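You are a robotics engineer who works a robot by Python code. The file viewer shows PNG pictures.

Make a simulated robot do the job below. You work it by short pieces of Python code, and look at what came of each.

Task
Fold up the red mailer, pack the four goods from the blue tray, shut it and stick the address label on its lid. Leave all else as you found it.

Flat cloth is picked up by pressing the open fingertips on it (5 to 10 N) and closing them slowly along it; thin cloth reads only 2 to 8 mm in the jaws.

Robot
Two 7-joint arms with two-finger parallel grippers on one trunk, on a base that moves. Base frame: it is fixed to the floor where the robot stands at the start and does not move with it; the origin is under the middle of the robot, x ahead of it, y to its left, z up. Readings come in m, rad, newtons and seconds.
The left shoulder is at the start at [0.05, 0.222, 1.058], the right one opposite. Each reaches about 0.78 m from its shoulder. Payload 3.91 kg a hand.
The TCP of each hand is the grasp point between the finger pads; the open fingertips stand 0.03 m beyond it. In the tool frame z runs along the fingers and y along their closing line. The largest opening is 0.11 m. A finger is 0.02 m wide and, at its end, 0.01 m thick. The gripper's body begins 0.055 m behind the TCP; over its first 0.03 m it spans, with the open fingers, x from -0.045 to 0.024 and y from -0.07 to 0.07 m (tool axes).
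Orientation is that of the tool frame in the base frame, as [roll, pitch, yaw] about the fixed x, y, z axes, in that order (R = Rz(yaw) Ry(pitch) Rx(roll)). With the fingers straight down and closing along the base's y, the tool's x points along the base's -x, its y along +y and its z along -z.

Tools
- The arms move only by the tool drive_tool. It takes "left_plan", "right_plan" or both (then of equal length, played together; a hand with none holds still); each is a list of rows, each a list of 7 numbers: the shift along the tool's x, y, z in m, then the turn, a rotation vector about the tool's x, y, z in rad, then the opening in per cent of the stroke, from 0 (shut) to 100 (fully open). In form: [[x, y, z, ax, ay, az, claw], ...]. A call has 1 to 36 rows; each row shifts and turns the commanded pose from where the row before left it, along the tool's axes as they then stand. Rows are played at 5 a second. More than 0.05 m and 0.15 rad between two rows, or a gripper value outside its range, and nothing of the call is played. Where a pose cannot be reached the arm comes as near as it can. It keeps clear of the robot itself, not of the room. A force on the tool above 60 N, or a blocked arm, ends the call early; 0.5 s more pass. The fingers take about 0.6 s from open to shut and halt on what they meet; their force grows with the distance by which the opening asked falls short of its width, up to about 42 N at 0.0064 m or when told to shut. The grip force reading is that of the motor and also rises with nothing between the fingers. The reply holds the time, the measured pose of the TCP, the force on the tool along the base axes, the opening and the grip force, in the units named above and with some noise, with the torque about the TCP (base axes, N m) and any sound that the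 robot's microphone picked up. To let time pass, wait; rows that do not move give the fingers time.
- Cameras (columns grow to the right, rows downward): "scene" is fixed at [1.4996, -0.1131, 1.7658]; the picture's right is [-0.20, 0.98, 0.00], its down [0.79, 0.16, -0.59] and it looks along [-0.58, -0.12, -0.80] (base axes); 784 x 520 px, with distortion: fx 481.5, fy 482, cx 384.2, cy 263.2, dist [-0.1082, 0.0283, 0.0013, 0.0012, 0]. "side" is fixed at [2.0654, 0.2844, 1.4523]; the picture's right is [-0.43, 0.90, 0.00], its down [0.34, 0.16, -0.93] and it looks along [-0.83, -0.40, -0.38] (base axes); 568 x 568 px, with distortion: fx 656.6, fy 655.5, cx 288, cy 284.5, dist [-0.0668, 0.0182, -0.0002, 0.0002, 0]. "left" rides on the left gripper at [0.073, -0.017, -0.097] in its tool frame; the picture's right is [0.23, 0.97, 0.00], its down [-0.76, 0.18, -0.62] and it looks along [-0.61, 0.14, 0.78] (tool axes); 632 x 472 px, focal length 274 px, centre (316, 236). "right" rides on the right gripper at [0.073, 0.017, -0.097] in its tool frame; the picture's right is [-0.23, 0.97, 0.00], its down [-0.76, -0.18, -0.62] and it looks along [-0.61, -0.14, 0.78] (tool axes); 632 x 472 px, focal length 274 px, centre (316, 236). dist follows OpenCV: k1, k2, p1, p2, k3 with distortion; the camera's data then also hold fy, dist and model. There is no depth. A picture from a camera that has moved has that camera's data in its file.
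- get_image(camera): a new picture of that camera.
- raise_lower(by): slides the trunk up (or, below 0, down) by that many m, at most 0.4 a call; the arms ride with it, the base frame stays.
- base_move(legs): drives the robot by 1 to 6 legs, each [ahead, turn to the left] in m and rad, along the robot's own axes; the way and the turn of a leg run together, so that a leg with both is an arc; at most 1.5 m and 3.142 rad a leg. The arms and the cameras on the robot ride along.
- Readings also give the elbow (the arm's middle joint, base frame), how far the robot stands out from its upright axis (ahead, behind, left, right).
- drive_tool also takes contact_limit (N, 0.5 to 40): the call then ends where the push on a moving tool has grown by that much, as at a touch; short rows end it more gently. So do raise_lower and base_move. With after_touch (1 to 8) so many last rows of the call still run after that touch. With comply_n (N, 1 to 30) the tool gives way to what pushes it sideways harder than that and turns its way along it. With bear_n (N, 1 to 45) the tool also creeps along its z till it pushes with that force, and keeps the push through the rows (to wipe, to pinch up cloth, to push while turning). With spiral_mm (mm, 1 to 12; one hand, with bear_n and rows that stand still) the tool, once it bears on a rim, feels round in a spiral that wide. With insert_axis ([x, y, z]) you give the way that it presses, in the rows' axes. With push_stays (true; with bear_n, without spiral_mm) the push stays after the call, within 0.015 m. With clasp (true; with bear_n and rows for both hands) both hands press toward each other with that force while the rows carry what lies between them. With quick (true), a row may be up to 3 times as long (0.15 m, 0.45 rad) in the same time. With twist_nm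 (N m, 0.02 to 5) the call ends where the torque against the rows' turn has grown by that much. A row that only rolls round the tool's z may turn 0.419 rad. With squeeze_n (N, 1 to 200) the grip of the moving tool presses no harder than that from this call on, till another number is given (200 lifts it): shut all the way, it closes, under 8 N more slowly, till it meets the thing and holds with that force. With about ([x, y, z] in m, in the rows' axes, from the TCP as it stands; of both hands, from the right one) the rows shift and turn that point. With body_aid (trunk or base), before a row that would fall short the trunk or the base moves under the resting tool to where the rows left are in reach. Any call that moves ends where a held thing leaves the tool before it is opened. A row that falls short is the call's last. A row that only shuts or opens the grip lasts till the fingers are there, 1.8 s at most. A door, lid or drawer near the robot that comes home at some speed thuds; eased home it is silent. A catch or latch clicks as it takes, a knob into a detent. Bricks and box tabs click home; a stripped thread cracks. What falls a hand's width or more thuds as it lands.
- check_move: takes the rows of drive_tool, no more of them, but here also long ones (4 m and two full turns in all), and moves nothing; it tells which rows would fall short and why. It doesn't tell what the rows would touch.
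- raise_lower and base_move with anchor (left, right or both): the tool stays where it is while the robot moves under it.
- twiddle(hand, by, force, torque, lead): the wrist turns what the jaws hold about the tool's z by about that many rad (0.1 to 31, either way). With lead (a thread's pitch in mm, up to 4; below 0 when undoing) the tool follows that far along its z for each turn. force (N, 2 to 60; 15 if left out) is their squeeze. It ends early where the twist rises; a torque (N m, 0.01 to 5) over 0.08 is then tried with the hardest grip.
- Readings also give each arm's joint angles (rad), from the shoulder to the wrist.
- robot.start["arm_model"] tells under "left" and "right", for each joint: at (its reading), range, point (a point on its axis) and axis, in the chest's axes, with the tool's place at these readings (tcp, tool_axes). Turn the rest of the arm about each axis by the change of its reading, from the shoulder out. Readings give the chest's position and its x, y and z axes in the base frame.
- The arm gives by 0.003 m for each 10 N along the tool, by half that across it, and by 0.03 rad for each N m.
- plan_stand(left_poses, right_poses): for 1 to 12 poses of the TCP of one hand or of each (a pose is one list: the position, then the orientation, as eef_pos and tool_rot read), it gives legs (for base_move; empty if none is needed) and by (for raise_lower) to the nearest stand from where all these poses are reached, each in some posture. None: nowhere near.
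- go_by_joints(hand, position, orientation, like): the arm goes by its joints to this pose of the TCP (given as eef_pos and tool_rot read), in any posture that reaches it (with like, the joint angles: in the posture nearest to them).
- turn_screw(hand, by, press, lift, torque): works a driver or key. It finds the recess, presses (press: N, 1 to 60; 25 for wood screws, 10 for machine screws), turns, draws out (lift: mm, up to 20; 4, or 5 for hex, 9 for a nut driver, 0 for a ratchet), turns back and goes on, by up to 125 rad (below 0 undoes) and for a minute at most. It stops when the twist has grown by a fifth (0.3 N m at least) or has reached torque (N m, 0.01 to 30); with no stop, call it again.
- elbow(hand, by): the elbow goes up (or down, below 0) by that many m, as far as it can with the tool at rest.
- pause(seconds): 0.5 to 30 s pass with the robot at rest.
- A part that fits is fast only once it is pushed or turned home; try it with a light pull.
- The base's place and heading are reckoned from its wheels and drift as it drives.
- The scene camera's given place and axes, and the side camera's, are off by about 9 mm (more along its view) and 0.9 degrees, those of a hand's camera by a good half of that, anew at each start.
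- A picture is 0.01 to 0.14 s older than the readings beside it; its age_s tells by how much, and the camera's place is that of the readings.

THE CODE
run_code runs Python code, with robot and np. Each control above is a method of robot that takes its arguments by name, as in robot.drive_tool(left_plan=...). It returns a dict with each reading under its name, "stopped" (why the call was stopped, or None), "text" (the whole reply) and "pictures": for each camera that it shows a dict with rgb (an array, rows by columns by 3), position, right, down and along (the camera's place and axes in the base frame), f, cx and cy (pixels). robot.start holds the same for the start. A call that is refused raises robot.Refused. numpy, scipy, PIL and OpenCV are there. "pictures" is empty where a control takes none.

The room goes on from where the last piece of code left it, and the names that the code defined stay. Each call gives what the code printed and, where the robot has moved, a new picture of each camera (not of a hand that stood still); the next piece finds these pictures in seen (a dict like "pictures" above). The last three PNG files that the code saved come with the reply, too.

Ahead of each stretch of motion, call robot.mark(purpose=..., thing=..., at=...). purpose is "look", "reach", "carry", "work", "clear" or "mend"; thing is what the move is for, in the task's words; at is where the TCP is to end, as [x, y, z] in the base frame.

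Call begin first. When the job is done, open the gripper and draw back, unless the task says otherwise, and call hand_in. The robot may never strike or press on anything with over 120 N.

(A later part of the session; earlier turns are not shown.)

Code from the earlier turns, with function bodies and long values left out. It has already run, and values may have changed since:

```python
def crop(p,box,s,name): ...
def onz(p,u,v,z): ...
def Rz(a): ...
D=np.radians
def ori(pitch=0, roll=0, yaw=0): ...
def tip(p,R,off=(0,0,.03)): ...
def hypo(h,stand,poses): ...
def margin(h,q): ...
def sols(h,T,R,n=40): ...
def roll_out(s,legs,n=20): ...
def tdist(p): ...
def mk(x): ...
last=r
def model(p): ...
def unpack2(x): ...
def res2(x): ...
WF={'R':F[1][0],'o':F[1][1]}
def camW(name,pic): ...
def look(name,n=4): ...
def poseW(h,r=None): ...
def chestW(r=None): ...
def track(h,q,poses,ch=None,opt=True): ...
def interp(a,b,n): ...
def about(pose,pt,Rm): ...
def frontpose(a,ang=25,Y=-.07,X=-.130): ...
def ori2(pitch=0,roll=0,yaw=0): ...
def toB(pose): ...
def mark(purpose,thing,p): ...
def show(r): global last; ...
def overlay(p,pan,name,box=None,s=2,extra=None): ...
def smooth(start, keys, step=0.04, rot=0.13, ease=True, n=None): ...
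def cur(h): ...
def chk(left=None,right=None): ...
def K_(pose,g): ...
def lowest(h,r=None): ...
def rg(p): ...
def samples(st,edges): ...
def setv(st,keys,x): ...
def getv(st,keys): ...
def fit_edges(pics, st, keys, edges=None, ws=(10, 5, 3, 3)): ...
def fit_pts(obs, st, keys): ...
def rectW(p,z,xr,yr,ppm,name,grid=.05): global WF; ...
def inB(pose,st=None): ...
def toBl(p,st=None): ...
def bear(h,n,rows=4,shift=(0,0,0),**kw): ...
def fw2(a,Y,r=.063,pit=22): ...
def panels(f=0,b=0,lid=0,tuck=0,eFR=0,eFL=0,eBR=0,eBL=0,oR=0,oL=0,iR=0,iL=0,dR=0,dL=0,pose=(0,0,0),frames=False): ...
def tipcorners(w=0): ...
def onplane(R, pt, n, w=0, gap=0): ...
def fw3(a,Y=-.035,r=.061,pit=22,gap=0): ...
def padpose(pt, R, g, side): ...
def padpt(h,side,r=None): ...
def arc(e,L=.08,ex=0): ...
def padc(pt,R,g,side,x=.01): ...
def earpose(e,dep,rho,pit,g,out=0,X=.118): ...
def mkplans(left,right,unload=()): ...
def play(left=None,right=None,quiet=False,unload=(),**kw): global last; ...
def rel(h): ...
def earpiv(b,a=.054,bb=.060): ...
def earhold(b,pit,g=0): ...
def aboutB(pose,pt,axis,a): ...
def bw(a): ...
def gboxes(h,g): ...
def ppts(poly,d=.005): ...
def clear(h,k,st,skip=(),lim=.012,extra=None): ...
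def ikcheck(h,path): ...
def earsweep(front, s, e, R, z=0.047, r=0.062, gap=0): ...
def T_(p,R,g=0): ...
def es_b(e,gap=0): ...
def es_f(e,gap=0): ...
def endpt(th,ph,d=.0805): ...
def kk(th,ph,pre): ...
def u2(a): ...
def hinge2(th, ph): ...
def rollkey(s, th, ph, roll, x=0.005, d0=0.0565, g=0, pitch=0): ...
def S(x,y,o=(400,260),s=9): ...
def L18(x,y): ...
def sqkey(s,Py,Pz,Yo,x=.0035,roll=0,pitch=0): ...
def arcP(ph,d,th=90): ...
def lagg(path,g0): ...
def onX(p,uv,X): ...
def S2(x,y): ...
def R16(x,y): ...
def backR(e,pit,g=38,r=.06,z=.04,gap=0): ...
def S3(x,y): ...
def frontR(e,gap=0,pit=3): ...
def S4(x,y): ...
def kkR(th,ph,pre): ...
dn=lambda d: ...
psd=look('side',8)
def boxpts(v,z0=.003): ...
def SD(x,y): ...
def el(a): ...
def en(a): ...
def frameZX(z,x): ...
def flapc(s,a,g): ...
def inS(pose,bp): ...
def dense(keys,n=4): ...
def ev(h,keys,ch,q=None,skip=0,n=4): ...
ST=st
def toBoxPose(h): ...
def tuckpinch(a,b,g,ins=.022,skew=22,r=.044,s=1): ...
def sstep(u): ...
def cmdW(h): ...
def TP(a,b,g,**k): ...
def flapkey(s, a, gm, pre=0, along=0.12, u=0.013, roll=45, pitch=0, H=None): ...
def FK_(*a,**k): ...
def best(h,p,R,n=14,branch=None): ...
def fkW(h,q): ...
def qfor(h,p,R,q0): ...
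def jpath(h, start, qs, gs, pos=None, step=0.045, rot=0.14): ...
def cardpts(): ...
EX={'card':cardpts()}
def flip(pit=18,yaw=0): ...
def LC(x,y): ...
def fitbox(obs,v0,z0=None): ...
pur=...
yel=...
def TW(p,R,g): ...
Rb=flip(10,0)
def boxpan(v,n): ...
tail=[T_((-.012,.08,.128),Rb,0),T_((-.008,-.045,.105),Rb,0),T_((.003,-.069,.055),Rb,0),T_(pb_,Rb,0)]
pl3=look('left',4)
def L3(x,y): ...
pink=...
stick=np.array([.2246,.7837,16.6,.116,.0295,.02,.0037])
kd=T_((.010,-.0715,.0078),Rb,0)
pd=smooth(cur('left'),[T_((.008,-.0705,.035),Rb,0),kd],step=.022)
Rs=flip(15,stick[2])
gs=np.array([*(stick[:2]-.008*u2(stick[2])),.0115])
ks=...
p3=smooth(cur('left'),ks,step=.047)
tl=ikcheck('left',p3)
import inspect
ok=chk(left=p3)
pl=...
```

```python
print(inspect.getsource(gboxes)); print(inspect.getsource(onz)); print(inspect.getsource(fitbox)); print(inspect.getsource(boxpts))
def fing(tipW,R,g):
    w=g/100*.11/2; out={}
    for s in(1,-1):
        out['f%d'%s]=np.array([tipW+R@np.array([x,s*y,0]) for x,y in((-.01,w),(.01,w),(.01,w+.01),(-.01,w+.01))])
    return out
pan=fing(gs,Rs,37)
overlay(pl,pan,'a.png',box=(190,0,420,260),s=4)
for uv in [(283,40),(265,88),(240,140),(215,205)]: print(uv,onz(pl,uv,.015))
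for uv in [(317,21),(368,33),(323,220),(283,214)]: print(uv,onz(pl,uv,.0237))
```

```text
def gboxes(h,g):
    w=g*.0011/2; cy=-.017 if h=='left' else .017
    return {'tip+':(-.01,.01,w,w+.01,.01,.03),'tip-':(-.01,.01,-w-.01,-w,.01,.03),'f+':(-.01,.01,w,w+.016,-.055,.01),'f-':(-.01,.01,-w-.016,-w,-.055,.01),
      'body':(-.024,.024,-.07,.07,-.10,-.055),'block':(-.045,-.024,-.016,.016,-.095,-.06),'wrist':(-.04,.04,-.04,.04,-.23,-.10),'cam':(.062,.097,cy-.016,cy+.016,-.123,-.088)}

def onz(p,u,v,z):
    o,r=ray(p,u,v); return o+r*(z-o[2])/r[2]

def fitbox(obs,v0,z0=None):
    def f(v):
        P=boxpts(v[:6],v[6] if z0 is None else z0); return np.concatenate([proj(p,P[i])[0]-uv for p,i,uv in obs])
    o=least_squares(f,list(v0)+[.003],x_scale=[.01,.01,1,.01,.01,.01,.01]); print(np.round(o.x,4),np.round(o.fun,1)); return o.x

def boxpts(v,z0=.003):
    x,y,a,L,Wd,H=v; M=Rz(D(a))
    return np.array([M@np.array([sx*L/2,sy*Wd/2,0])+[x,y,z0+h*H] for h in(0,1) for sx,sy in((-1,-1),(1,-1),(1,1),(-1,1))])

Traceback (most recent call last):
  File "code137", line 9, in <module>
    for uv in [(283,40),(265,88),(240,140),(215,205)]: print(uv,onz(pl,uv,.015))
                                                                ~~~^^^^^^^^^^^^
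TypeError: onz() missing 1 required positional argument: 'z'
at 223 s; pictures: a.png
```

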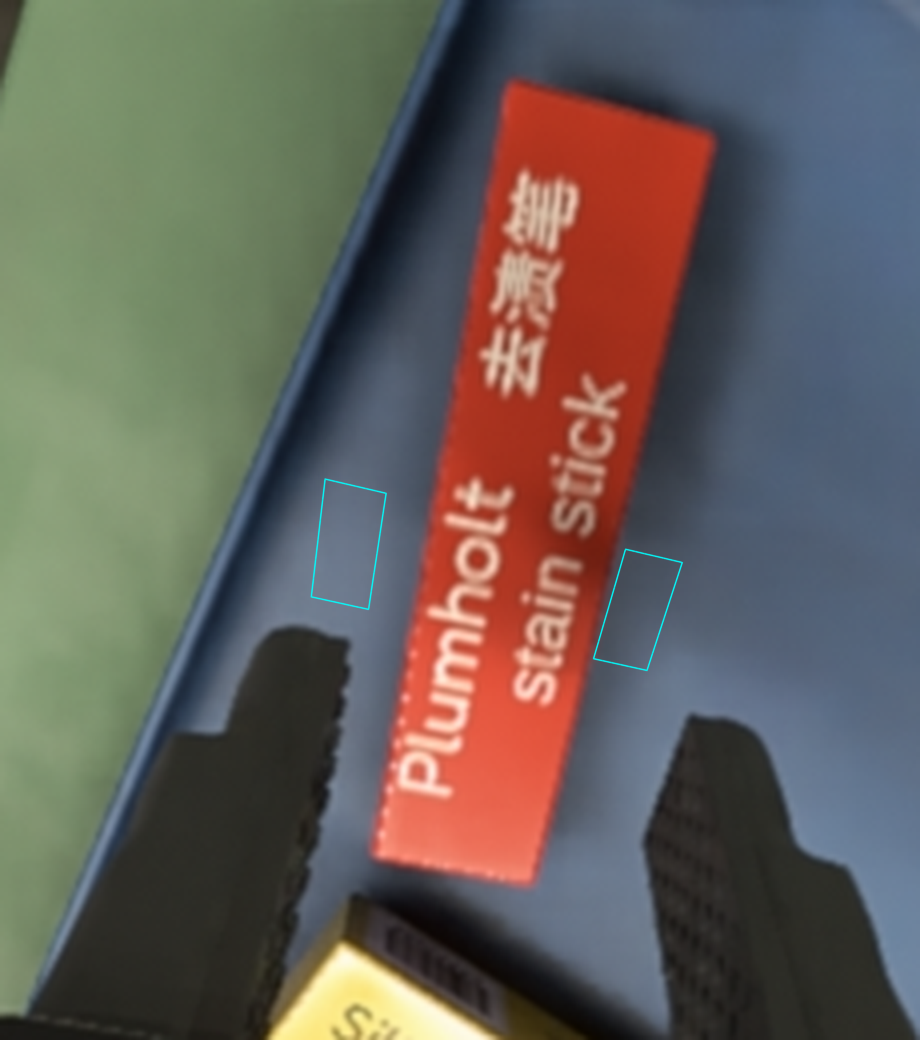

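```python
c=[onz(pl,*(np.array(uv)/4+[190,0]-.375),.0237) for uv in [(511,80),(716,133),(535,884),(373,856)]]
print(np.round(c,4)); c=np.array(c); print(c.mean(0)); d=(c[0]+c[1]-c[2]-c[3])/2; print(np.linalg.norm(d),np.degrees(np.arctan2(d[1],d[0])),np.linalg.norm(c[0]-c[1]),np.linalg.norm(c[2]-c[3]))
for uv in [(420,60),(330,300),(220,560)]: print(onz(pl,*(np.array(uv)/4+[190,0]),.015))
print(len(tail), tail[:1], tail[-1:])
print(ST)
```

```text
[[0.2759 0.8117 0.0237]
 [0.2849 0.7838 0.0237]
 [0.1754 0.7507 0.0237]
 [0.1665 0.7788 0.0237]]
[0.2257 0.7813 0.0237]
0.1143507587112519 16.793233081360505 0.029307612822266276 0.029415003474793044
[0.2736 0.8245 0.015 ]
[0.2406 0.8229 0.015 ]
[0.1979 0.8226 0.015 ]
4 [(array([0.0373, 0.1819, 0.1575]), array([[ 0.9811, -0.0872,  0.173 ],
       [-0.0858, -0.9962, -0.0151],
       [ 0.1736, -0.    , -0.9848]]), 0)] [(array([0.043 , 0.0288, 0.0381]), array([[ 0.9811, -0.0872,  0.173 ],
       [-0.0858, -0.9962, -0.0151],
       [ 0.1736, -0.    , -0.9848]]), 0)]
{'f': np.float64(86.93740906271215), 'pose': (np.float64(0.04746738453154413), np.float64(0.09866870133293745), np.float64(-5.0)), 'eFL': 90, 'eFR': 90, 'eBR': 90, 'b': np.float64(84.58690992000452), 'lid': np.float64(-12.252052309923357), 'eBL': 90, 'oL': 90, 'iL': 180, 'oR': 90, 'iR': 180, 'tuck': 68, 'dL': np.float64(-0.37223548172186494), 'dR': np.float64(-2.8043339978624475)}
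at 223 s; pictures: none, as the robot has not moved
```

```python
Rs=flip(15,16.8); gs=np.array([.2176,.7795,.0115])
Rt=flip(15,-90)
pd=smooth(cur('left'),[TW(gs+[-.006,-.002,.025],Rs,37),TW(gs,Rs,37)],step=.025)
print(len(pd))
carry=smooth(TW(gs,Rs,0),[TW(gs+[-.008,-.004,.04],Rs,0),TW([.13,.70,.075],flip(15,0),0),TW([.05,.50,.105],flip(15,-40),0),TW([.03,.32,.12],flip(15,-75),0),T_([-.045,.06,.115],Rt,0),T_([-.045,.04,.05],Rt,0)],step=.045,rot=.14)
print(len(carry))
for i,k in enumerate(carry):
    c=clear('left',k,ST,lim=.015,extra=EX)
    if c: print(i,c)
print(clear('left',T_([-.045,.038,.011],Rt,33),ST,lim=.015))
t=ikcheck('left',pd+carry)
print(np.round([x[0] for x in t][::3],2))
chk(left=(pd+carry)[:36])
```

```text
4
21
[('base', 'tip+', 6), ('base', 'tip-', 7), ('front', 'tip+', 11), ('front', 'f+', 6), ('front', 'body', 6), ('table', 'tip+', 8), ('table', 'tip-', 8)]
left ik err 0.0002 min margins [1.35 0.64 1.02 0.16 1.24 0.37 2.86] at [22 11 24 16  5 18 20]
[[ 1.54  1.46 -1.48  1.01 -1.62  1.36  0.06]
 [ 1.36  1.4  -1.45  0.92 -1.56  1.22  0.03]
 [ 1.36  1.63 -1.31  1.32 -1.59  1.36  0.06]
 [ 1.23  1.88 -1.2   1.86 -1.46  1.32  0.01]
 [ 1.15  1.91 -1.05  2.19 -1.38  1.33 -0.04]
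 [ 1.08  1.63 -0.82  2.34 -1.37  1.48  0.  ]
 [ 1.3   1.16 -0.97  2.33 -1.42  1.64  0.06]
 [ 1.58  0.7  -1.32  2.17 -1.45  1.52  0.13]
 [ 1.55  0.57 -1.55  2.11 -1.6   1.33  0.1 ]]
check: every row is in reach
at 223 s; pictures: scene, side
```

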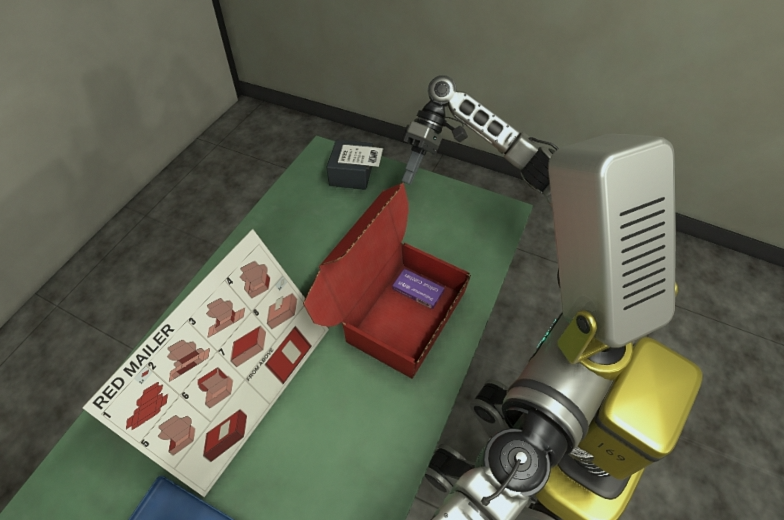

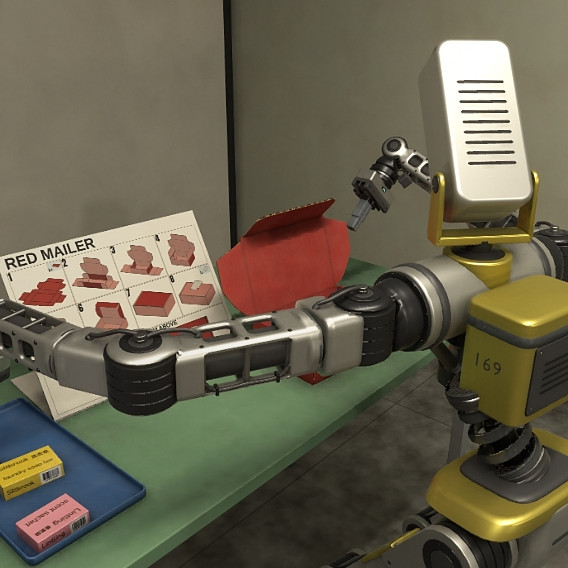

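```python
mark('reach','red stick in the blue tray',pd[-1][0])
r=play(left=pd)
p,R=poseW('left'); e=p+R[:,2]*.03-gs; print('err',e)
if not r['stopped'] and np.abs(e).max()<.004:
    k=cur('left'); r=play(left=[(k[0],k[1],0)],squeeze_n=15)
```

```text
t 224.4 stopped: None
left tcp [0.2095 0.7774 0.0389] tip [0.2169 0.7797 0.01  ] F [-0.3  0.1 -0.3] T [-0.01 -0.02  0.  ] open 0.0407 grip 0.1 q [ 1.44  1.4  -1.56  0.93 -1.53  1.2   0.05]
right tcp [ 0.1584 -0.1402  0.2082] tip [ 0.1601 -0.1193  0.1869] F [-0.4 -0.5 -0.5] T [-0.02  0.    0.02] open 0.0 grip 32.8 q [ 1.48  0.59 -0.94  0.85  1.92 -1.82  0.27]
  >> left joints allow a turn about the tool's z of: [2.967, -2.967]
  >> stops so far: 1, the hardest at 79 N
err [-0.0007  0.0002 -0.0015]
t 225.9 stopped: None
left tcp [0.2095 0.7775 0.039 ] tip [0.2169 0.7798 0.0101] F [ 0.6  0.6 -0.2] T [-0.01 -0.01 -0.01] open 0.0292 grip 12.3 q [ 1.44  1.4  -1.56  0.93 -1.53  1.2   0.05]
right tcp [ 0.1584 -0.1402  0.2082] tip [ 0.1601 -0.1193  0.1869] F [ 0.5  0.  -0.1] T [-0.    0.01 -0.02] open 0.0 grip 32.5 q [ 1.48  0.59 -0.94  0.85  1.92 -1.82  0.27]
  >> left joints allow a turn about the tool's z of: [2.967, -2.967]
  >> stops so far: 1, the hardest at 79 N
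at 226 s; pictures: scene, left, side
```

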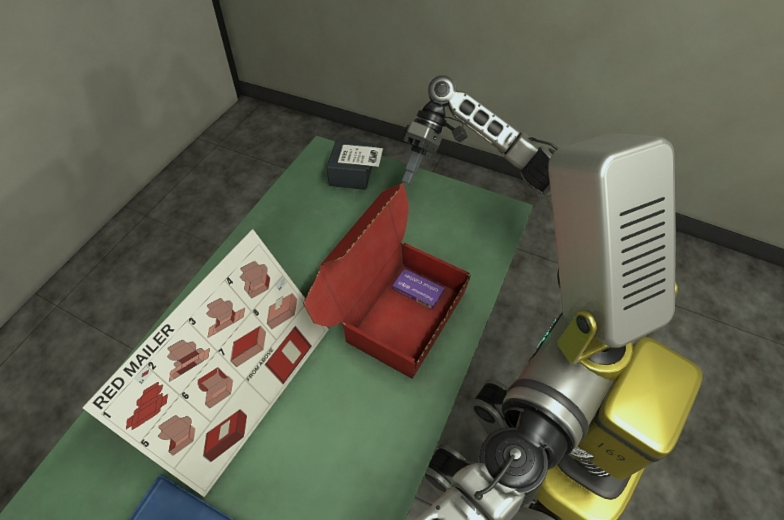

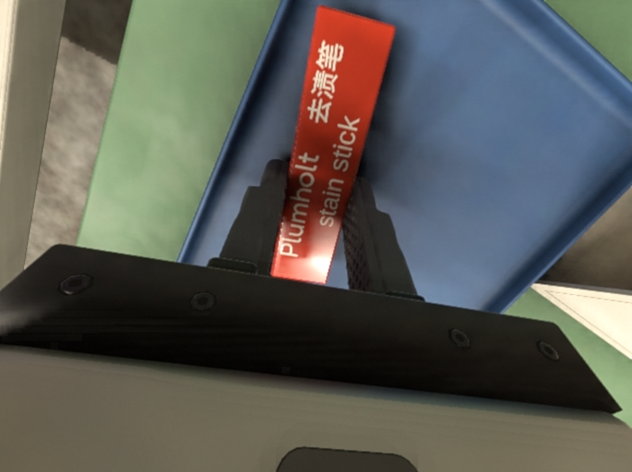

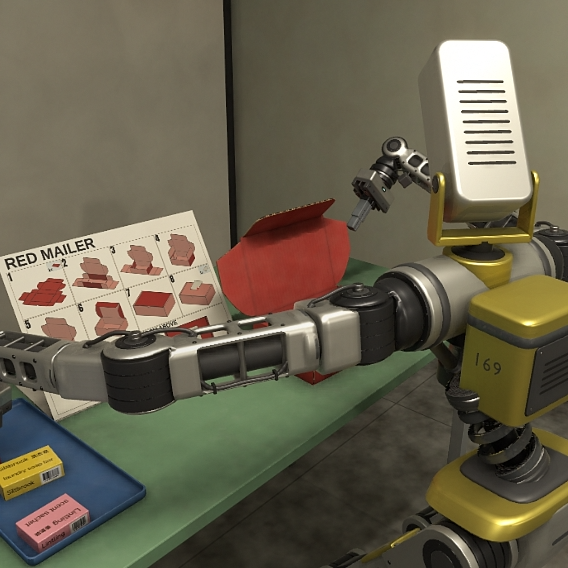

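```python
carry=smooth(cur('left'),[TW(gs+[-.008,-.004,.045],Rs,0),TW([.13,.70,.08],flip(15,0),0),TW([.05,.50,.105],flip(15,-40),0),TW([.03,.32,.12],flip(15,-75),0),T_([-.043,.048,.118],Rt,0),T_([-.044,.038,.04],Rt,0)],step=.045,rot=.14)
# held stick against box
def heldclear(path,Pw,pose0,lim=.012):
    p0,R0_=pose0; Q=(Pw-p0)@R0_; lo,hi=Q.min(0),Q.max(0)
    sets={n:ppts(P_) for n,P_ in panels(**ST).items()}; sets.update(EX)
    c0=Pw.mean(0); A=np.array([Pw[1]-Pw[0],Pw[3]-Pw[0],Pw[4]-Pw[0]]); L=np.linalg.norm(A,axis=1); A=A/L[:,None]
    for i,k in enumerate(path):
        M=k[1]@R0_.T; c=k[0]+M@(c0-p0); Ai=A@M.T; o=[]
        for n,S_ in sets.items():
            q=np.abs((S_-c)@Ai.T)-L/2; d=(np.linalg.norm(np.maximum(q,0),axis=1)+np.minimum(q.max(1),0)).min()
            if d<lim: o.append((n,round(d*1000)))
        o+=clear('left',k,ST,lim=lim,extra=EX)
        if o: print(i,o)
stick=np.array([.2253,.7818,16.8,.115,.0295,.02,.0037])
heldclear(carry,boxpts(stick[:6],stick[6]),poseW('left'))
print(len(carry))
if chk(left=carry):
    mark('carry','red stick into the mailer',T_([-.045,.038,.009],Rt,0)[0])
    r=play(left=carry); rel('left')
```

```text
22
check: every row is in reach
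t 230.8 stopped: None
left tcp [0.0077 0.1466 0.0693] tip [0.0067 0.1388 0.0404] F [-1.1 -0.1 -1.1] T [-0.03  0.    0.01] open 0.0291 grip 12.0 q [ 1.53  0.56 -1.55  2.09 -1.62  1.33  0.1 ]
right tcp [ 0.1584 -0.1402  0.2083] tip [ 0.1601 -0.1193  0.187 ] F [ 0.1 -0.2 -0.5] T [-0.04 -0.    0.  ] open 0.0 grip 32.7 q [ 1.48  0.59 -0.94  0.84  1.92 -1.83  0.27]
  >> left joints allow a turn about the tool's z of: [2.967, -2.967]
  >> stops so far: 1, the hardest at 79 N
left tip in blank [-0.0441  0.0364  0.0404] yaw,pitch,roll [ 89.9 -15.1   0.5]
at 231 s; pictures: scene, left, side
```

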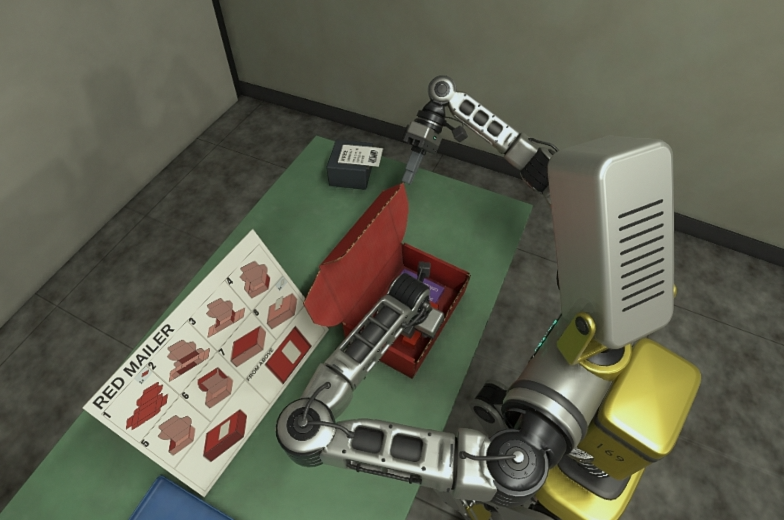

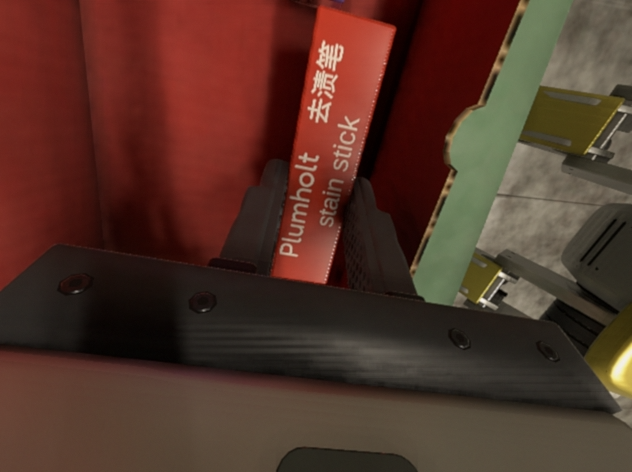

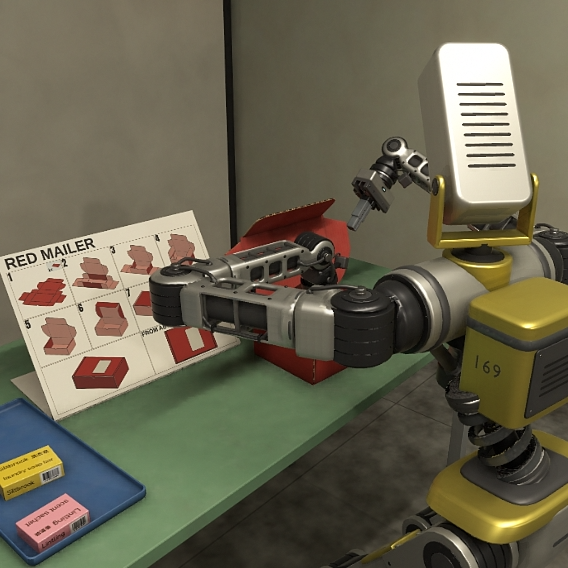

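```python
pd=smooth(cur('left'),[T_([-.044,.038,.009],Rt,0)],step=.02)
r=play(left=pd,contact_limit=4); rel('left')
p,R=poseW('left')
if toBl(p+R[:,2]*.03)[2]<.0125:
    mark('clear','red stick',p)
    r=play(left=[(p,R,34)])
```

```text
t 233.1 stopped: None
left tcp [0.0066 0.1485 0.0399] tip [0.0059 0.1408 0.011 ] F [ 0.4  0.  -0.5] T [0.   0.02 0.03] open 0.0291 grip 11.9 q [ 1.47  0.56 -1.61  2.09 -1.72  1.27  0.1 ]
right tcp [ 0.1583 -0.1403  0.2081] tip [ 0.1601 -0.1194  0.1868] F [ 0.4 -0.7 -0.2] T [ 0.02 -0.02 -0.01] open 0.0 grip 32.4 q [ 1.47  0.59 -0.94  0.85  1.91 -1.82  0.27]
  >> left joints allow a turn about the tool's z of: [3.142, -2.967]
  >> stops so far: 1, the hardest at 79 N
left tip in blank [-0.045   0.0384  0.011 ] yaw,pitch,roll [ 89.8 -14.9  -0.1]
t 233.7 stopped: None
left tcp [0.0066 0.1485 0.04  ] tip [0.006  0.1408 0.0111] F [ 0.1 -0.4  0.8] T [ 0.   -0.01  0.02] open 0.0369 grip 0.0 q [ 1.47  0.56 -1.61  2.09 -1.72  1.27  0.12]
right tcp [ 0.1584 -0.1402  0.2082] tip [ 0.1601 -0.1193  0.1869] F [ 0.   0.2 -0.4] T [ 0.02  0.01 -0.03] open 0.0 grip 32.8 q [ 1.47  0.59 -0.94  0.85  1.91 -1.82  0.27]
  >> left joints allow a turn about the tool's z of: [3.142, -2.967]
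  >> stops so far: 1, the hardest at 79 N
at 234 s; pictures: scene, left, side
```

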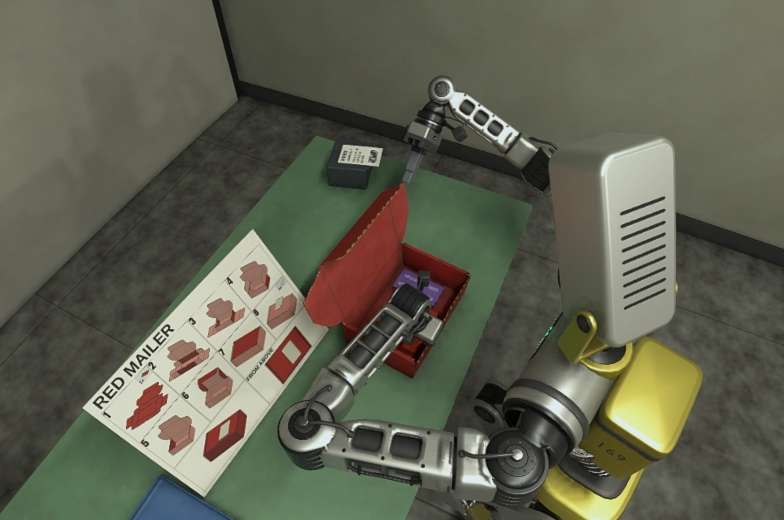

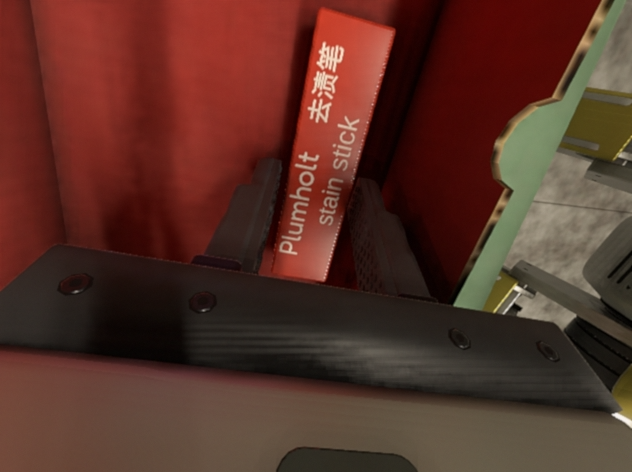

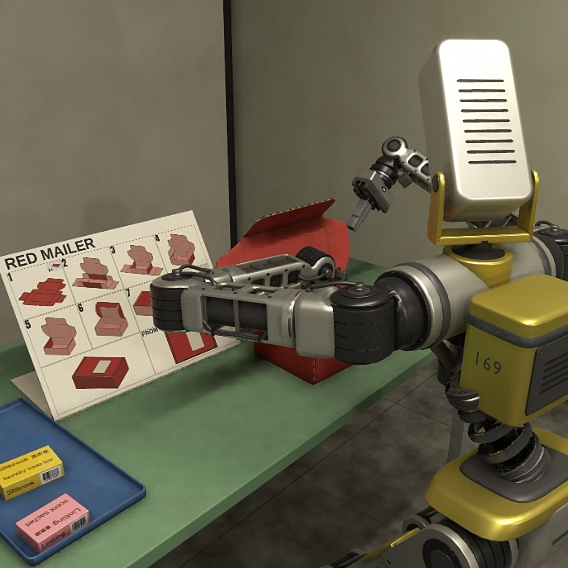

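```python
def std(pit,yaw): return Rz(D(yaw))@ori(pit)
Ry_=std(10,82.7); gy=np.array([.1166,.7372,.012]); Rp=std(10,0)
p,R=poseW('left'); t0=p+R[:,2]*.03
go=smooth(cur('left'),[TW(t0+[0,.006,.05],R,34),TW(t0+[.008,.035,.10],R,36),TW([.05,.33,.115],std(-8,84),50),TW([.10,.60,.095],std(5,83),64),TW(gy+[0,-.012,.06],Ry_,64)],step=.045,rot=.14)
print(len(go))
for i,k in enumerate(go):
    c=clear('left',k,ST,lim=.012,extra=EX)
    if c: print(i,c)
dn=smooth(go[-1],[TW(gy,Ry_,64)],step=.03)
def carrybox(k0,g,yaw,Yb,Xb=.025):
    return smooth(k0,[TW(g+[0,-.004,.045],k0[1],0),TW([.085,.60,.09],std(10,yaw*.75),0),TW([.06,.42,.115],std(10,yaw*.35),0),T_([.018,Yb+.08,.118],std(10,4),0),T_([Xb-.008,Yb+.004,.095],Rp,0),T_([Xb,Yb,.045],Rp,0)],step=.045,rot=.14)
cy=carrybox(dn[-1],gy,82.7,-.0005)
t=ikcheck('left',go+dn+cy); print(np.round([x[0] for x in t][::3],2))
heldclear(cy,boxpts(yel[:6],yel[6]),dn[-1][:2])
chk(left=go+dn)
chk(left=go[1::2]+dn[-1:]+cy)
```

```text
16
0 [('front', 'tip+', 12), ('front', 'f+', 7)]
left ik err 0.0002 min margins [1.08 0.61 0.76 0.21 1.13 0.12 1.34] at [37 40 40 30 15 30 22]
[[ 1.53  0.56 -1.59  2.1  -1.65  1.3   0.11]
 [ 1.73  0.79 -1.5   2.16 -1.37  1.43 -0.06]
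 [ 1.78  1.19 -1.54  2.18 -1.33  1.6  -0.45]
 [ 1.75  1.46 -1.54  2.05 -1.45  1.74 -0.86]
 [ 1.58  1.61 -1.42  1.81 -1.63  1.76 -1.29]
 [ 1.37  1.64 -1.3   1.52 -1.73  1.63 -1.61]
 [ 1.17  1.65 -1.28  1.48 -1.71  1.45 -1.61]
 [ 1.1   1.65 -1.13  1.49 -1.71  1.54 -1.63]
 [ 1.01  1.73 -0.96  1.86 -1.65  1.6  -1.58]
 [ 0.95  1.6  -0.74  2.18 -1.62  1.74 -1.51]
 [ 1.33  1.26 -1.02  2.3  -1.59  1.88 -1.44]
 [ 1.7   0.89 -1.44  2.2  -1.54  1.74 -1.37]
 [ 1.88  0.5  -1.67  1.95 -1.47  1.54 -1.49]
 [ 1.82  0.21 -1.77  1.74 -1.53  1.4  -1.49]]
check: every row is in reach
check: every row is in reach
at 234 s; pictures: scene, side
```

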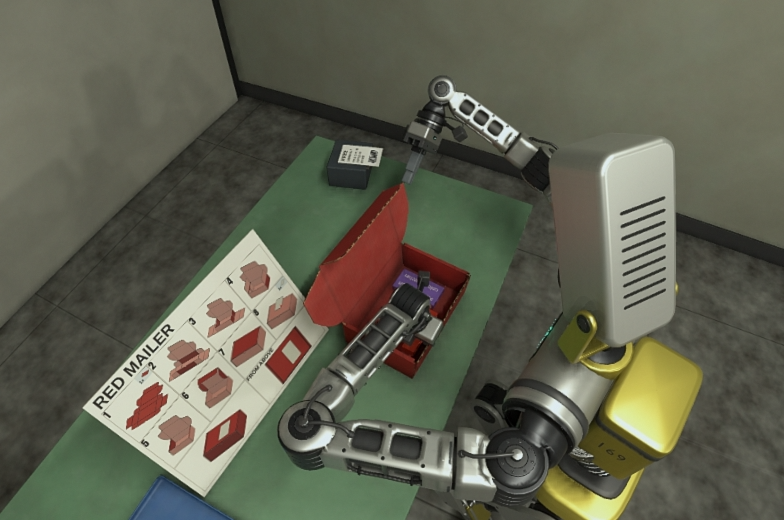

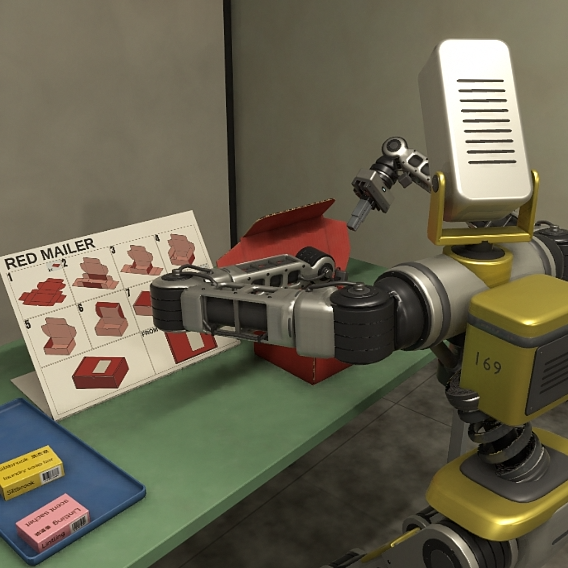

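```python
def armclear(h,path,st=None,q0=None,lim=.03,rad=.045,sets=None):
    t=track(h,np.array(last[h+'_joint angles']) if q0 is None else q0,[(k[0],k[1]) for k in path])
    sets=sets or {**{n:ppts(P_) for n,P_ in panels(**(st or ST)).items() if n in('lid','tuck','dustL','dustR','dL','dR')},**EX}
    out=[]
    for i,(k,x) in enumerate(zip(path,t)):
        w=k[0]-k[1][:,2]*.19; e=x[2]; o=[]
        for n,Q in sets.items():
            u=np.clip((Q-e)@(w-e)/((w-e)@(w-e)),0,1); d=np.linalg.norm(Q-e-u[:,None]*(w-e),axis=1).min()-rad
            if d<lim: o.append((n,round(d*1000)))
        if o: print(i,np.round(e,3),o)
print(list(panels(**ST).keys()))
armclear('left',go+dn+cy+[T_([.025,0,.011],Rp,0)],lim=.04)
print(WF['R'].T@(np.array(last['left_elbow'])-WF['p']) if 'p' in WF else WF.keys())
```

```text
['base', 'front', 'back', 'lid', 'tuck', 'eFR', 'eBR', 'oR', 'iR', 'dR', 'eFL', 'eBL', 'oL', 'iL', 'dL']
dict_keys(['R', 'o'])
at 234 s; pictures: none, as the robot has not moved
```

```python
armclear('left',cy[-7:]+[T_([.025,0,.011],Rp,0)],lim=.08)
print('elbow now',WF['R'].T@(np.array(last['left_elbow'])-WF['o']))
mark('reach','yellow soap bar in the blue tray',dn[-1][0])
r=play(left=go)
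pl=look('left'); overlay(pl,{**boxpan(yel,'y'),**boxpan(pink,'p'),**fing(gy,Ry_,64)},'a.png',s=1.7)
```

```text
1 [0.03  0.505 0.339] [('tuck', 79)]
2 [0.038 0.47  0.349] [('tuck', 74)]
3 [0.043 0.427 0.353] [('tuck', 71)]
4 [0.045 0.392 0.349] [('tuck', 67)]
5 [0.048 0.384 0.334] [('tuck', 59)]
6 [0.051 0.381 0.321] [('tuck', 57)]
7 [0.054 0.379 0.3  ] [('tuck', 61)]
elbow now [0.0436 0.4812 0.2361]
t 237.5 stopped: None
left tcp [0.1135 0.7212 0.1011] tip [0.1143 0.7262 0.0716] F [ 0.3 -0.  -0.2] T [-0.02  0.04 -0.01] open 0.0707 grip 0.0 q [ 1.46  1.65 -1.38  1.52 -1.74  1.64 -1.62]
right tcp [ 0.1584 -0.1403  0.2082] tip [ 0.1602 -0.1194  0.1869] F [ 0.   0.2 -1. ] T [-0.02  0.01  0.01] open 0.0 grip 32.6 q [ 1.48  0.59 -0.94  0.85  1.91 -1.83  0.27]
  >> left joints allow a turn about the tool's z of: [1.396, -4.538]
  >> stops so far: 1, the hardest at 79 N
at 238 s; pictures: scene, left, side, a.png
```

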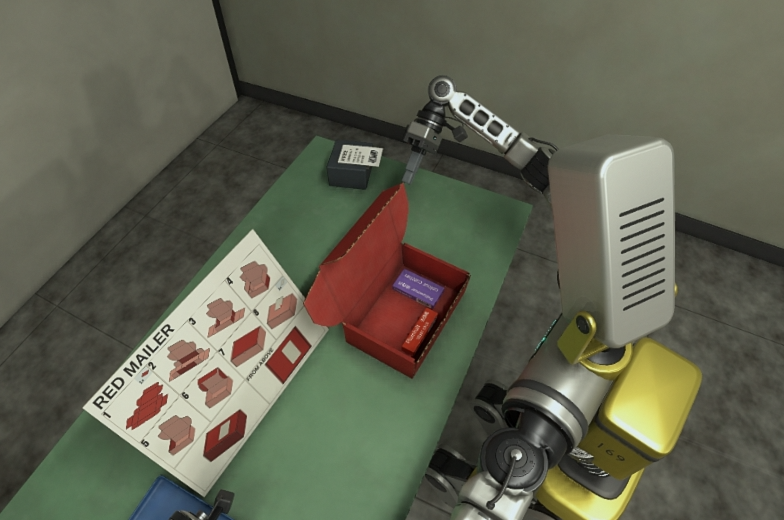

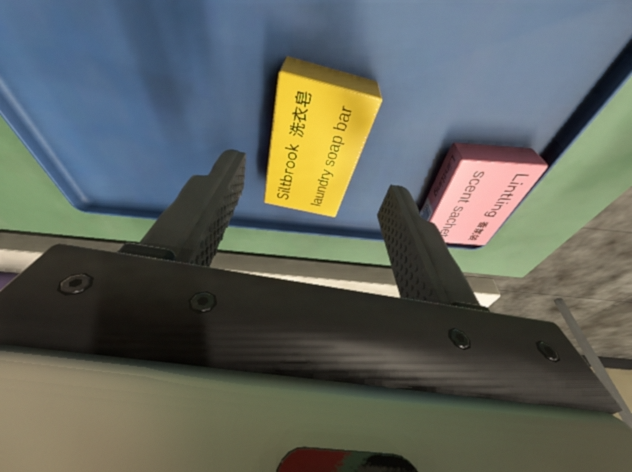

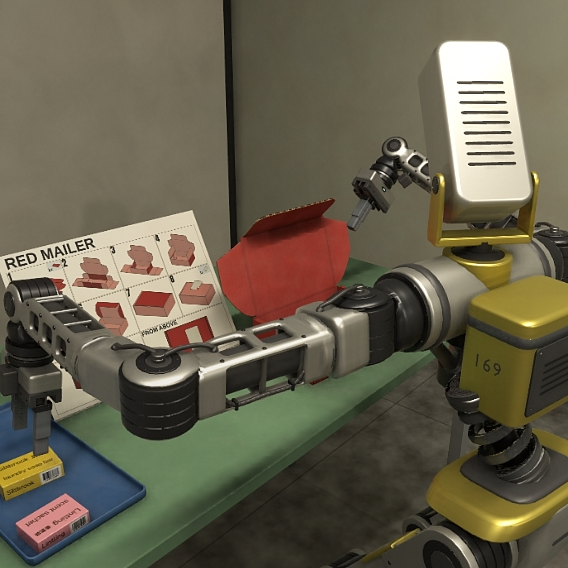

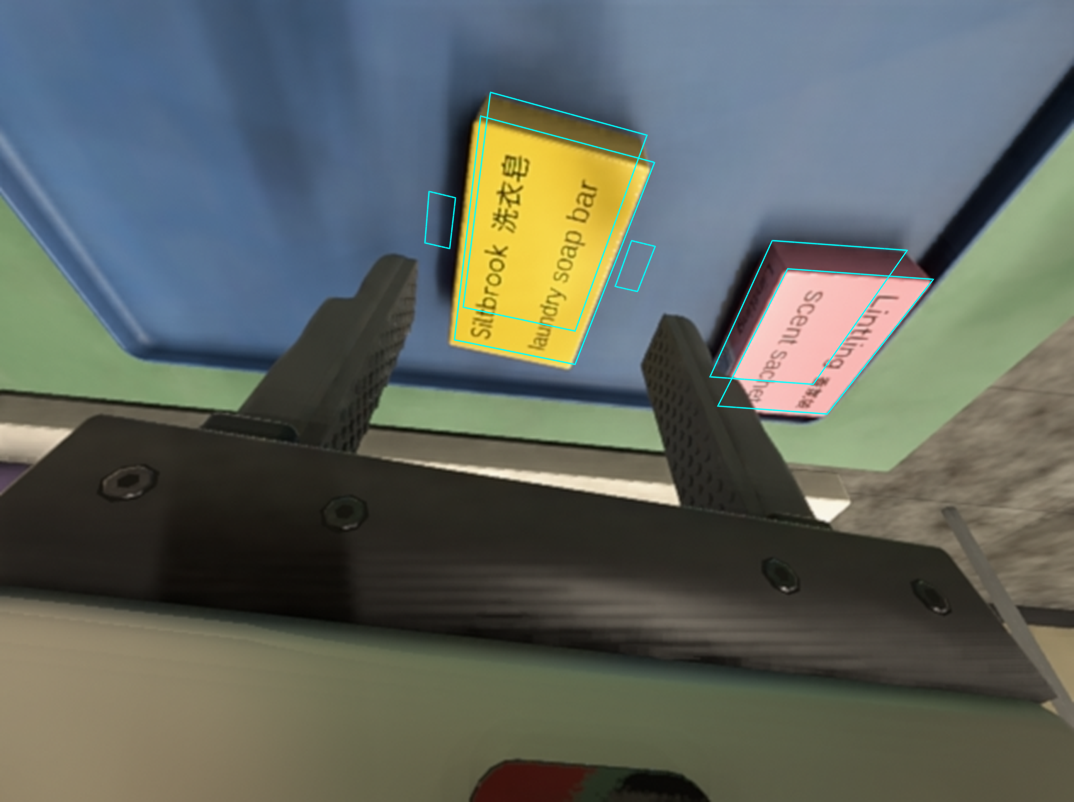

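```python
c=np.array([onz(pl,*uv,.0276) for uv in [(279,70.5),(382,99),(335.5,216),(264.5,202.5)]]); print(np.round(c,4),c.mean(0))
d=(c[2]+c[3]-c[0]-c[1])/2; ya=np.degrees(np.arctan2(d[1],d[0])); print(np.linalg.norm(d),ya,np.linalg.norm(c[0]-c[1]))
crop(pl,(400,100,632,270),4.5,'b.png'); pl_y=pl
gy=np.array([*c.mean(0)[:2],.012]); 
assert np.linalg.norm(gy[:2]-yel[:2])<.005 and abs(ya-82.7)<2.5
Ry_=std(10,ya); yel[:3]=[gy[0],gy[1],ya]
dn=smooth(cur('left'),[TW(gy+[0,-.003,.028],Ry_,64),TW(gy,Ry_,64)],step=.025)
r=play(left=dn)
p,R=poseW('left'); e=p+R[:,2]*.03-gy; print('err',e)
if not r['stopped'] and np.abs(e).max()<.004:
    r=play(left=[(p,R,0)],squeeze_n=15)
```

```text
[[0.1401 0.6902 0.0276]
 [0.0841 0.6979 0.0276]
 [0.0962 0.7884 0.0276]
 [0.1518 0.7822 0.0276]] [0.1181 0.7396 0.0276]
0.09205360087313266 82.56196987652775 0.05644920302439524
t 238.8 stopped: None
left tcp [0.119  0.7343 0.0416] tip [0.1197 0.7396 0.0121] F [-0.5 -0.  -0.3] T [0.02 0.02 0.03] open 0.0707 grip 0.1 q [ 1.35  1.63 -1.48  1.45 -1.72  1.44 -1.64]
right tcp [ 0.1584 -0.1402  0.2082] tip [ 0.1601 -0.1193  0.1869] F [0.3 0.4 0.3] T [ 0.02  0.03 -0.03] open 0.0 grip 33.2 q [ 1.48  0.59 -0.94  0.85  1.91 -1.83  0.27]
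  >> left joints allow a turn about the tool's z of: [1.222, -4.538]
  >> stops so far: 1, the hardest at 79 N
err [ 0.0016 -0.0001  0.0001]
t 240.2 stopped: None
left tcp [0.119  0.7343 0.0418] tip [0.1197 0.7396 0.0123] F [ 0.6  0.1 -0.2] T [-0.02  0.02 -0.03] open 0.0556 grip 13.3 q [ 1.35  1.63 -1.48  1.45 -1.72  1.44 -1.63]
right tcp [ 0.1584 -0.1402  0.2082] tip [ 0.1601 -0.1193  0.1869] F [-0.8  0.3 -0.7] T [-0.02  0.03  0.01] open 0.0 grip 32.5 q [ 1.48  0.59 -0.94  0.84  1.91 -1.83  0.27]
  >> left joints allow a turn about the tool's z of: [1.222, -4.538]
  >> stops so far: 1, the hardest at 79 N
at 240 s; pictures: scene, left, side, b.png
```

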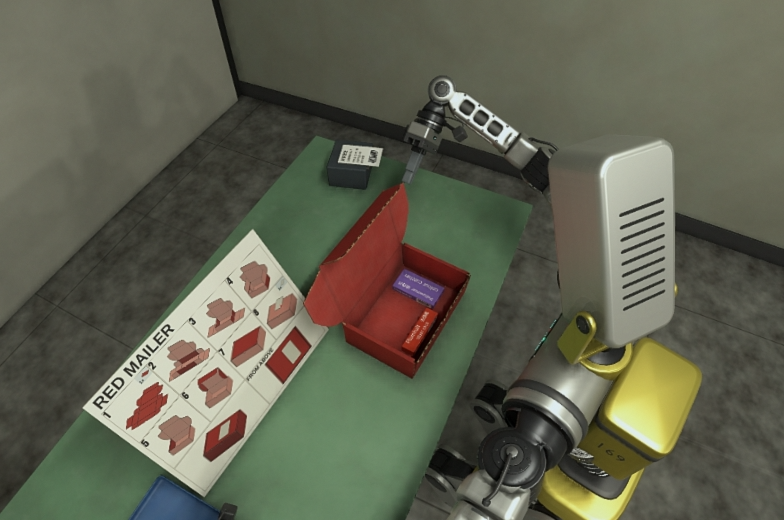

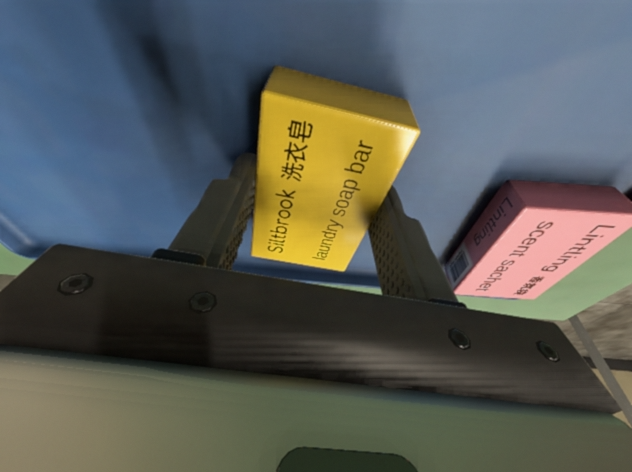

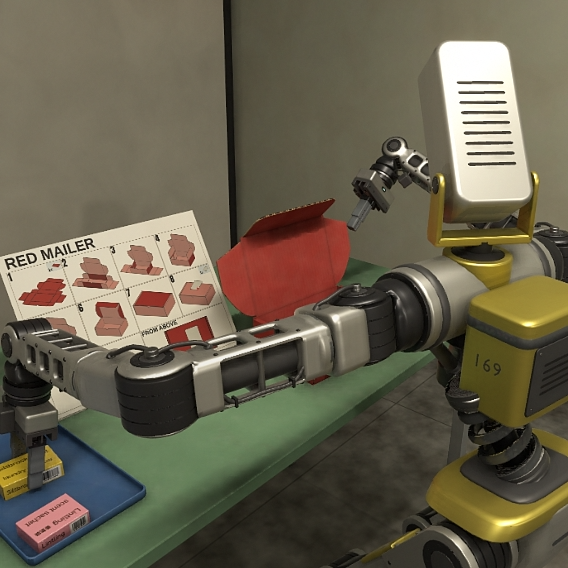

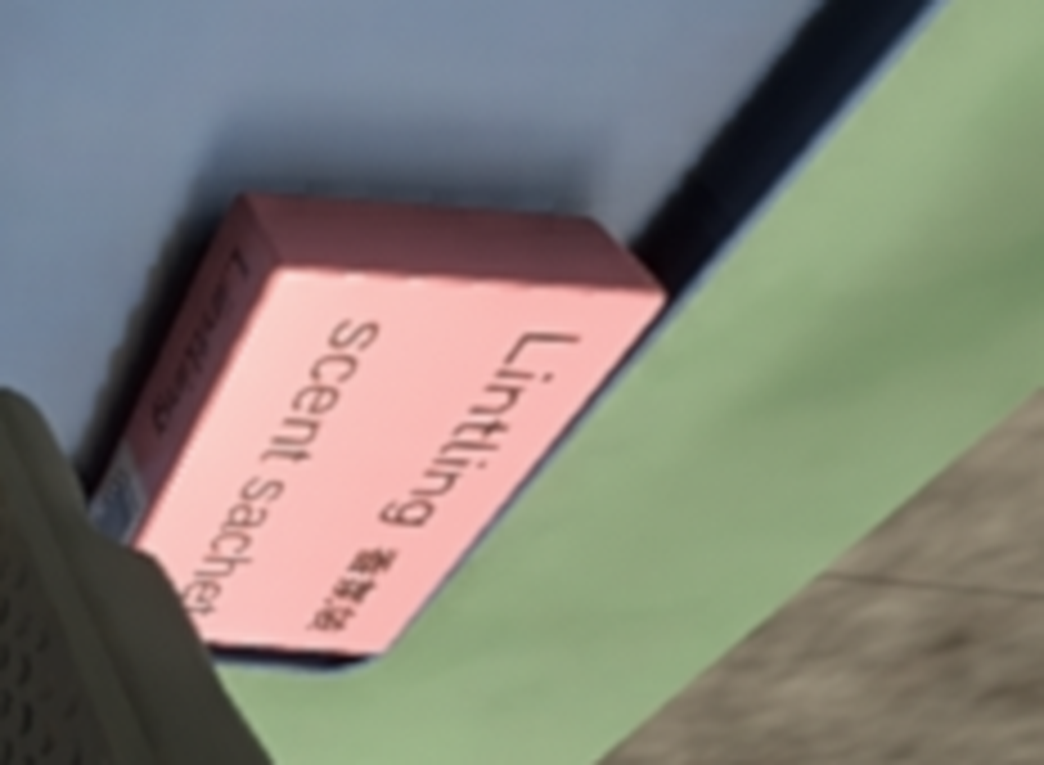

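```python
pl_y2=look('left'); ps=look('scene')
def inbox(v,x,y,a):  # blank -> W box model
    P=inB((np.array([x,y,0.]),np.eye(3)))[0]; return np.array([P[0],P[1],a+ST['pose'][2],v[3],v[4],v[5],.0023])
purB=inbox(pur,.011,-.0726,0); stB=inbox(stick,-.045,.030,90); yB=inbox(yel,.025,-.0005,0); pB=inbox(pink,.022,.070,0)
overlay(ps,{**boxpan(purB,'u'),**boxpan(stB,'s'),**boxpan(yB,'y'),**boxpan(pB,'p'),**{k:v for k,v in panels(**ST).items() if k in('front','oL','oR')}},'a.png',box=(330,230,490,390),s=6)
cy=carrybox(cur('left'),gy,82.6,-.0005)
yel[0]=.1197
heldclear(cy,boxpts(yel[:6],yel[6]),poseW('left')); print(len(cy)); chk(left=cy)
```

```text
20
check: every row is in reach
at 240 s; pictures: scene, side, a.png
```

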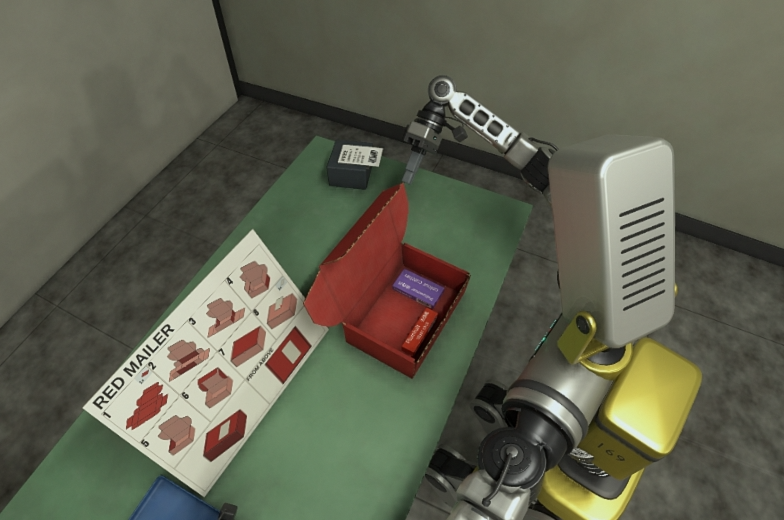

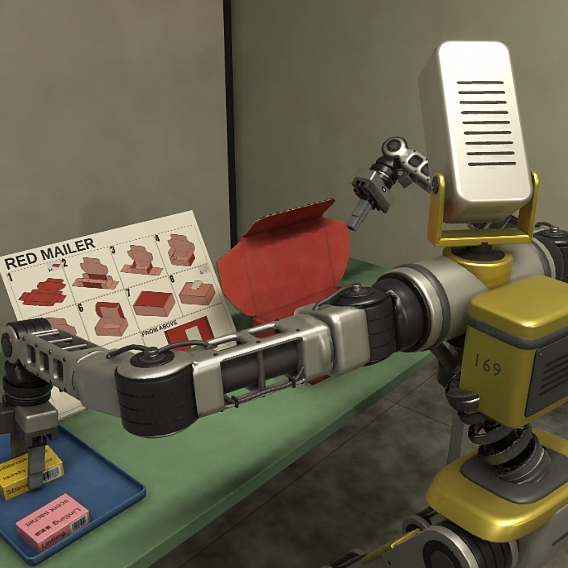

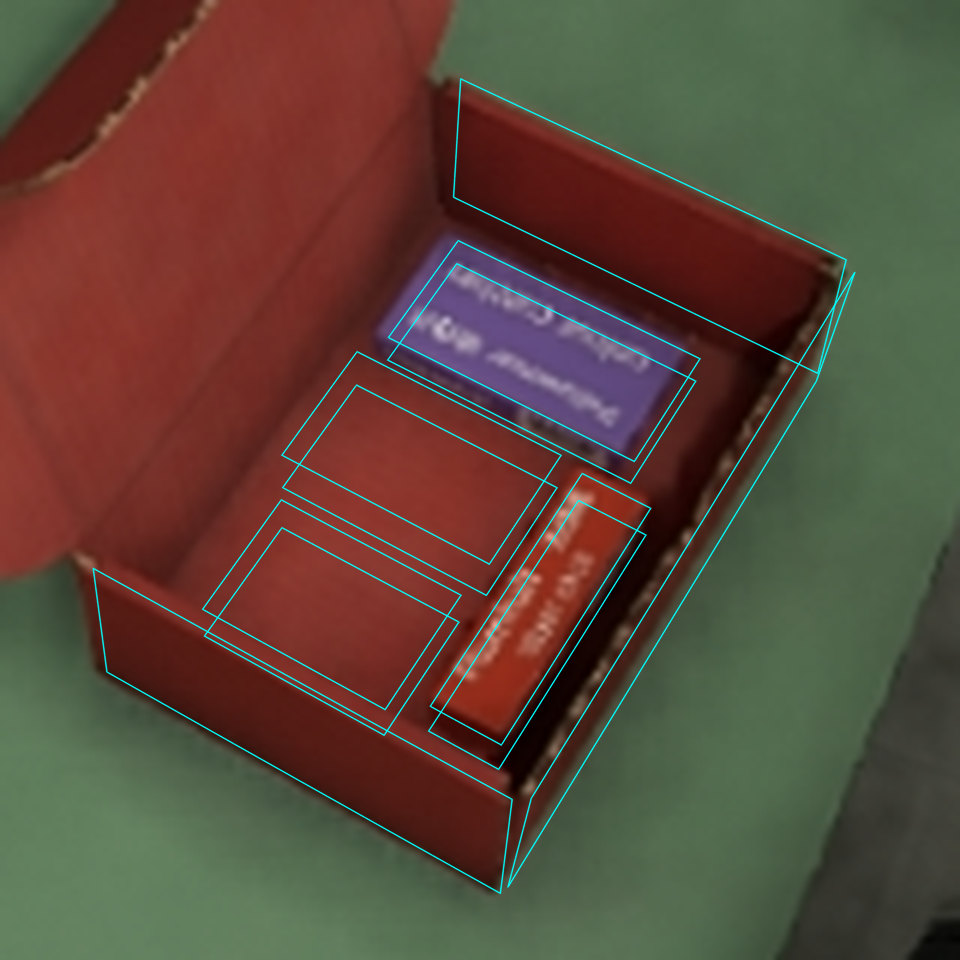

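```python
mark('carry','yellow soap bar into the mailer',T_([.025,-.0005,.011],Rp,0)[0])
r=play(left=cy); rel('left')
pl=look('left'); overlay(pl,{**boxpan(purB,'u'),**boxpan(stB,'s'),**boxpan(yB,'y')},'a.png',s=1.6)
```

```text
t 244.6 stopped: None
left tcp [0.0681 0.0965 0.0741] tip [0.0734 0.096  0.0446] F [ 0.5  0.4 -2.1] T [0.01 0.02 0.  ] open 0.0556 grip 13.0 q [ 1.52  0.23 -1.53  1.73 -1.79  1.62 -1.52]
right tcp [ 0.1585 -0.1403  0.2082] tip [ 0.1602 -0.1193  0.1869] F [ 0.3 -0.6  0.8] T [ 0.01 -0.02  0.  ] open 0.0 grip 32.9 q [ 1.47  0.59 -0.93  0.85  1.91 -1.82  0.27]
  >> left joints allow a turn about the tool's z of: [1.396, -4.712]
  >> stops so far: 1, the hardest at 79 N
left tip in blank [ 0.026  -0.0004  0.0446] yaw,pitch,roll [ 0.  10.1 -0. ]
at 245 s; pictures: scene, left, side, a.png
```

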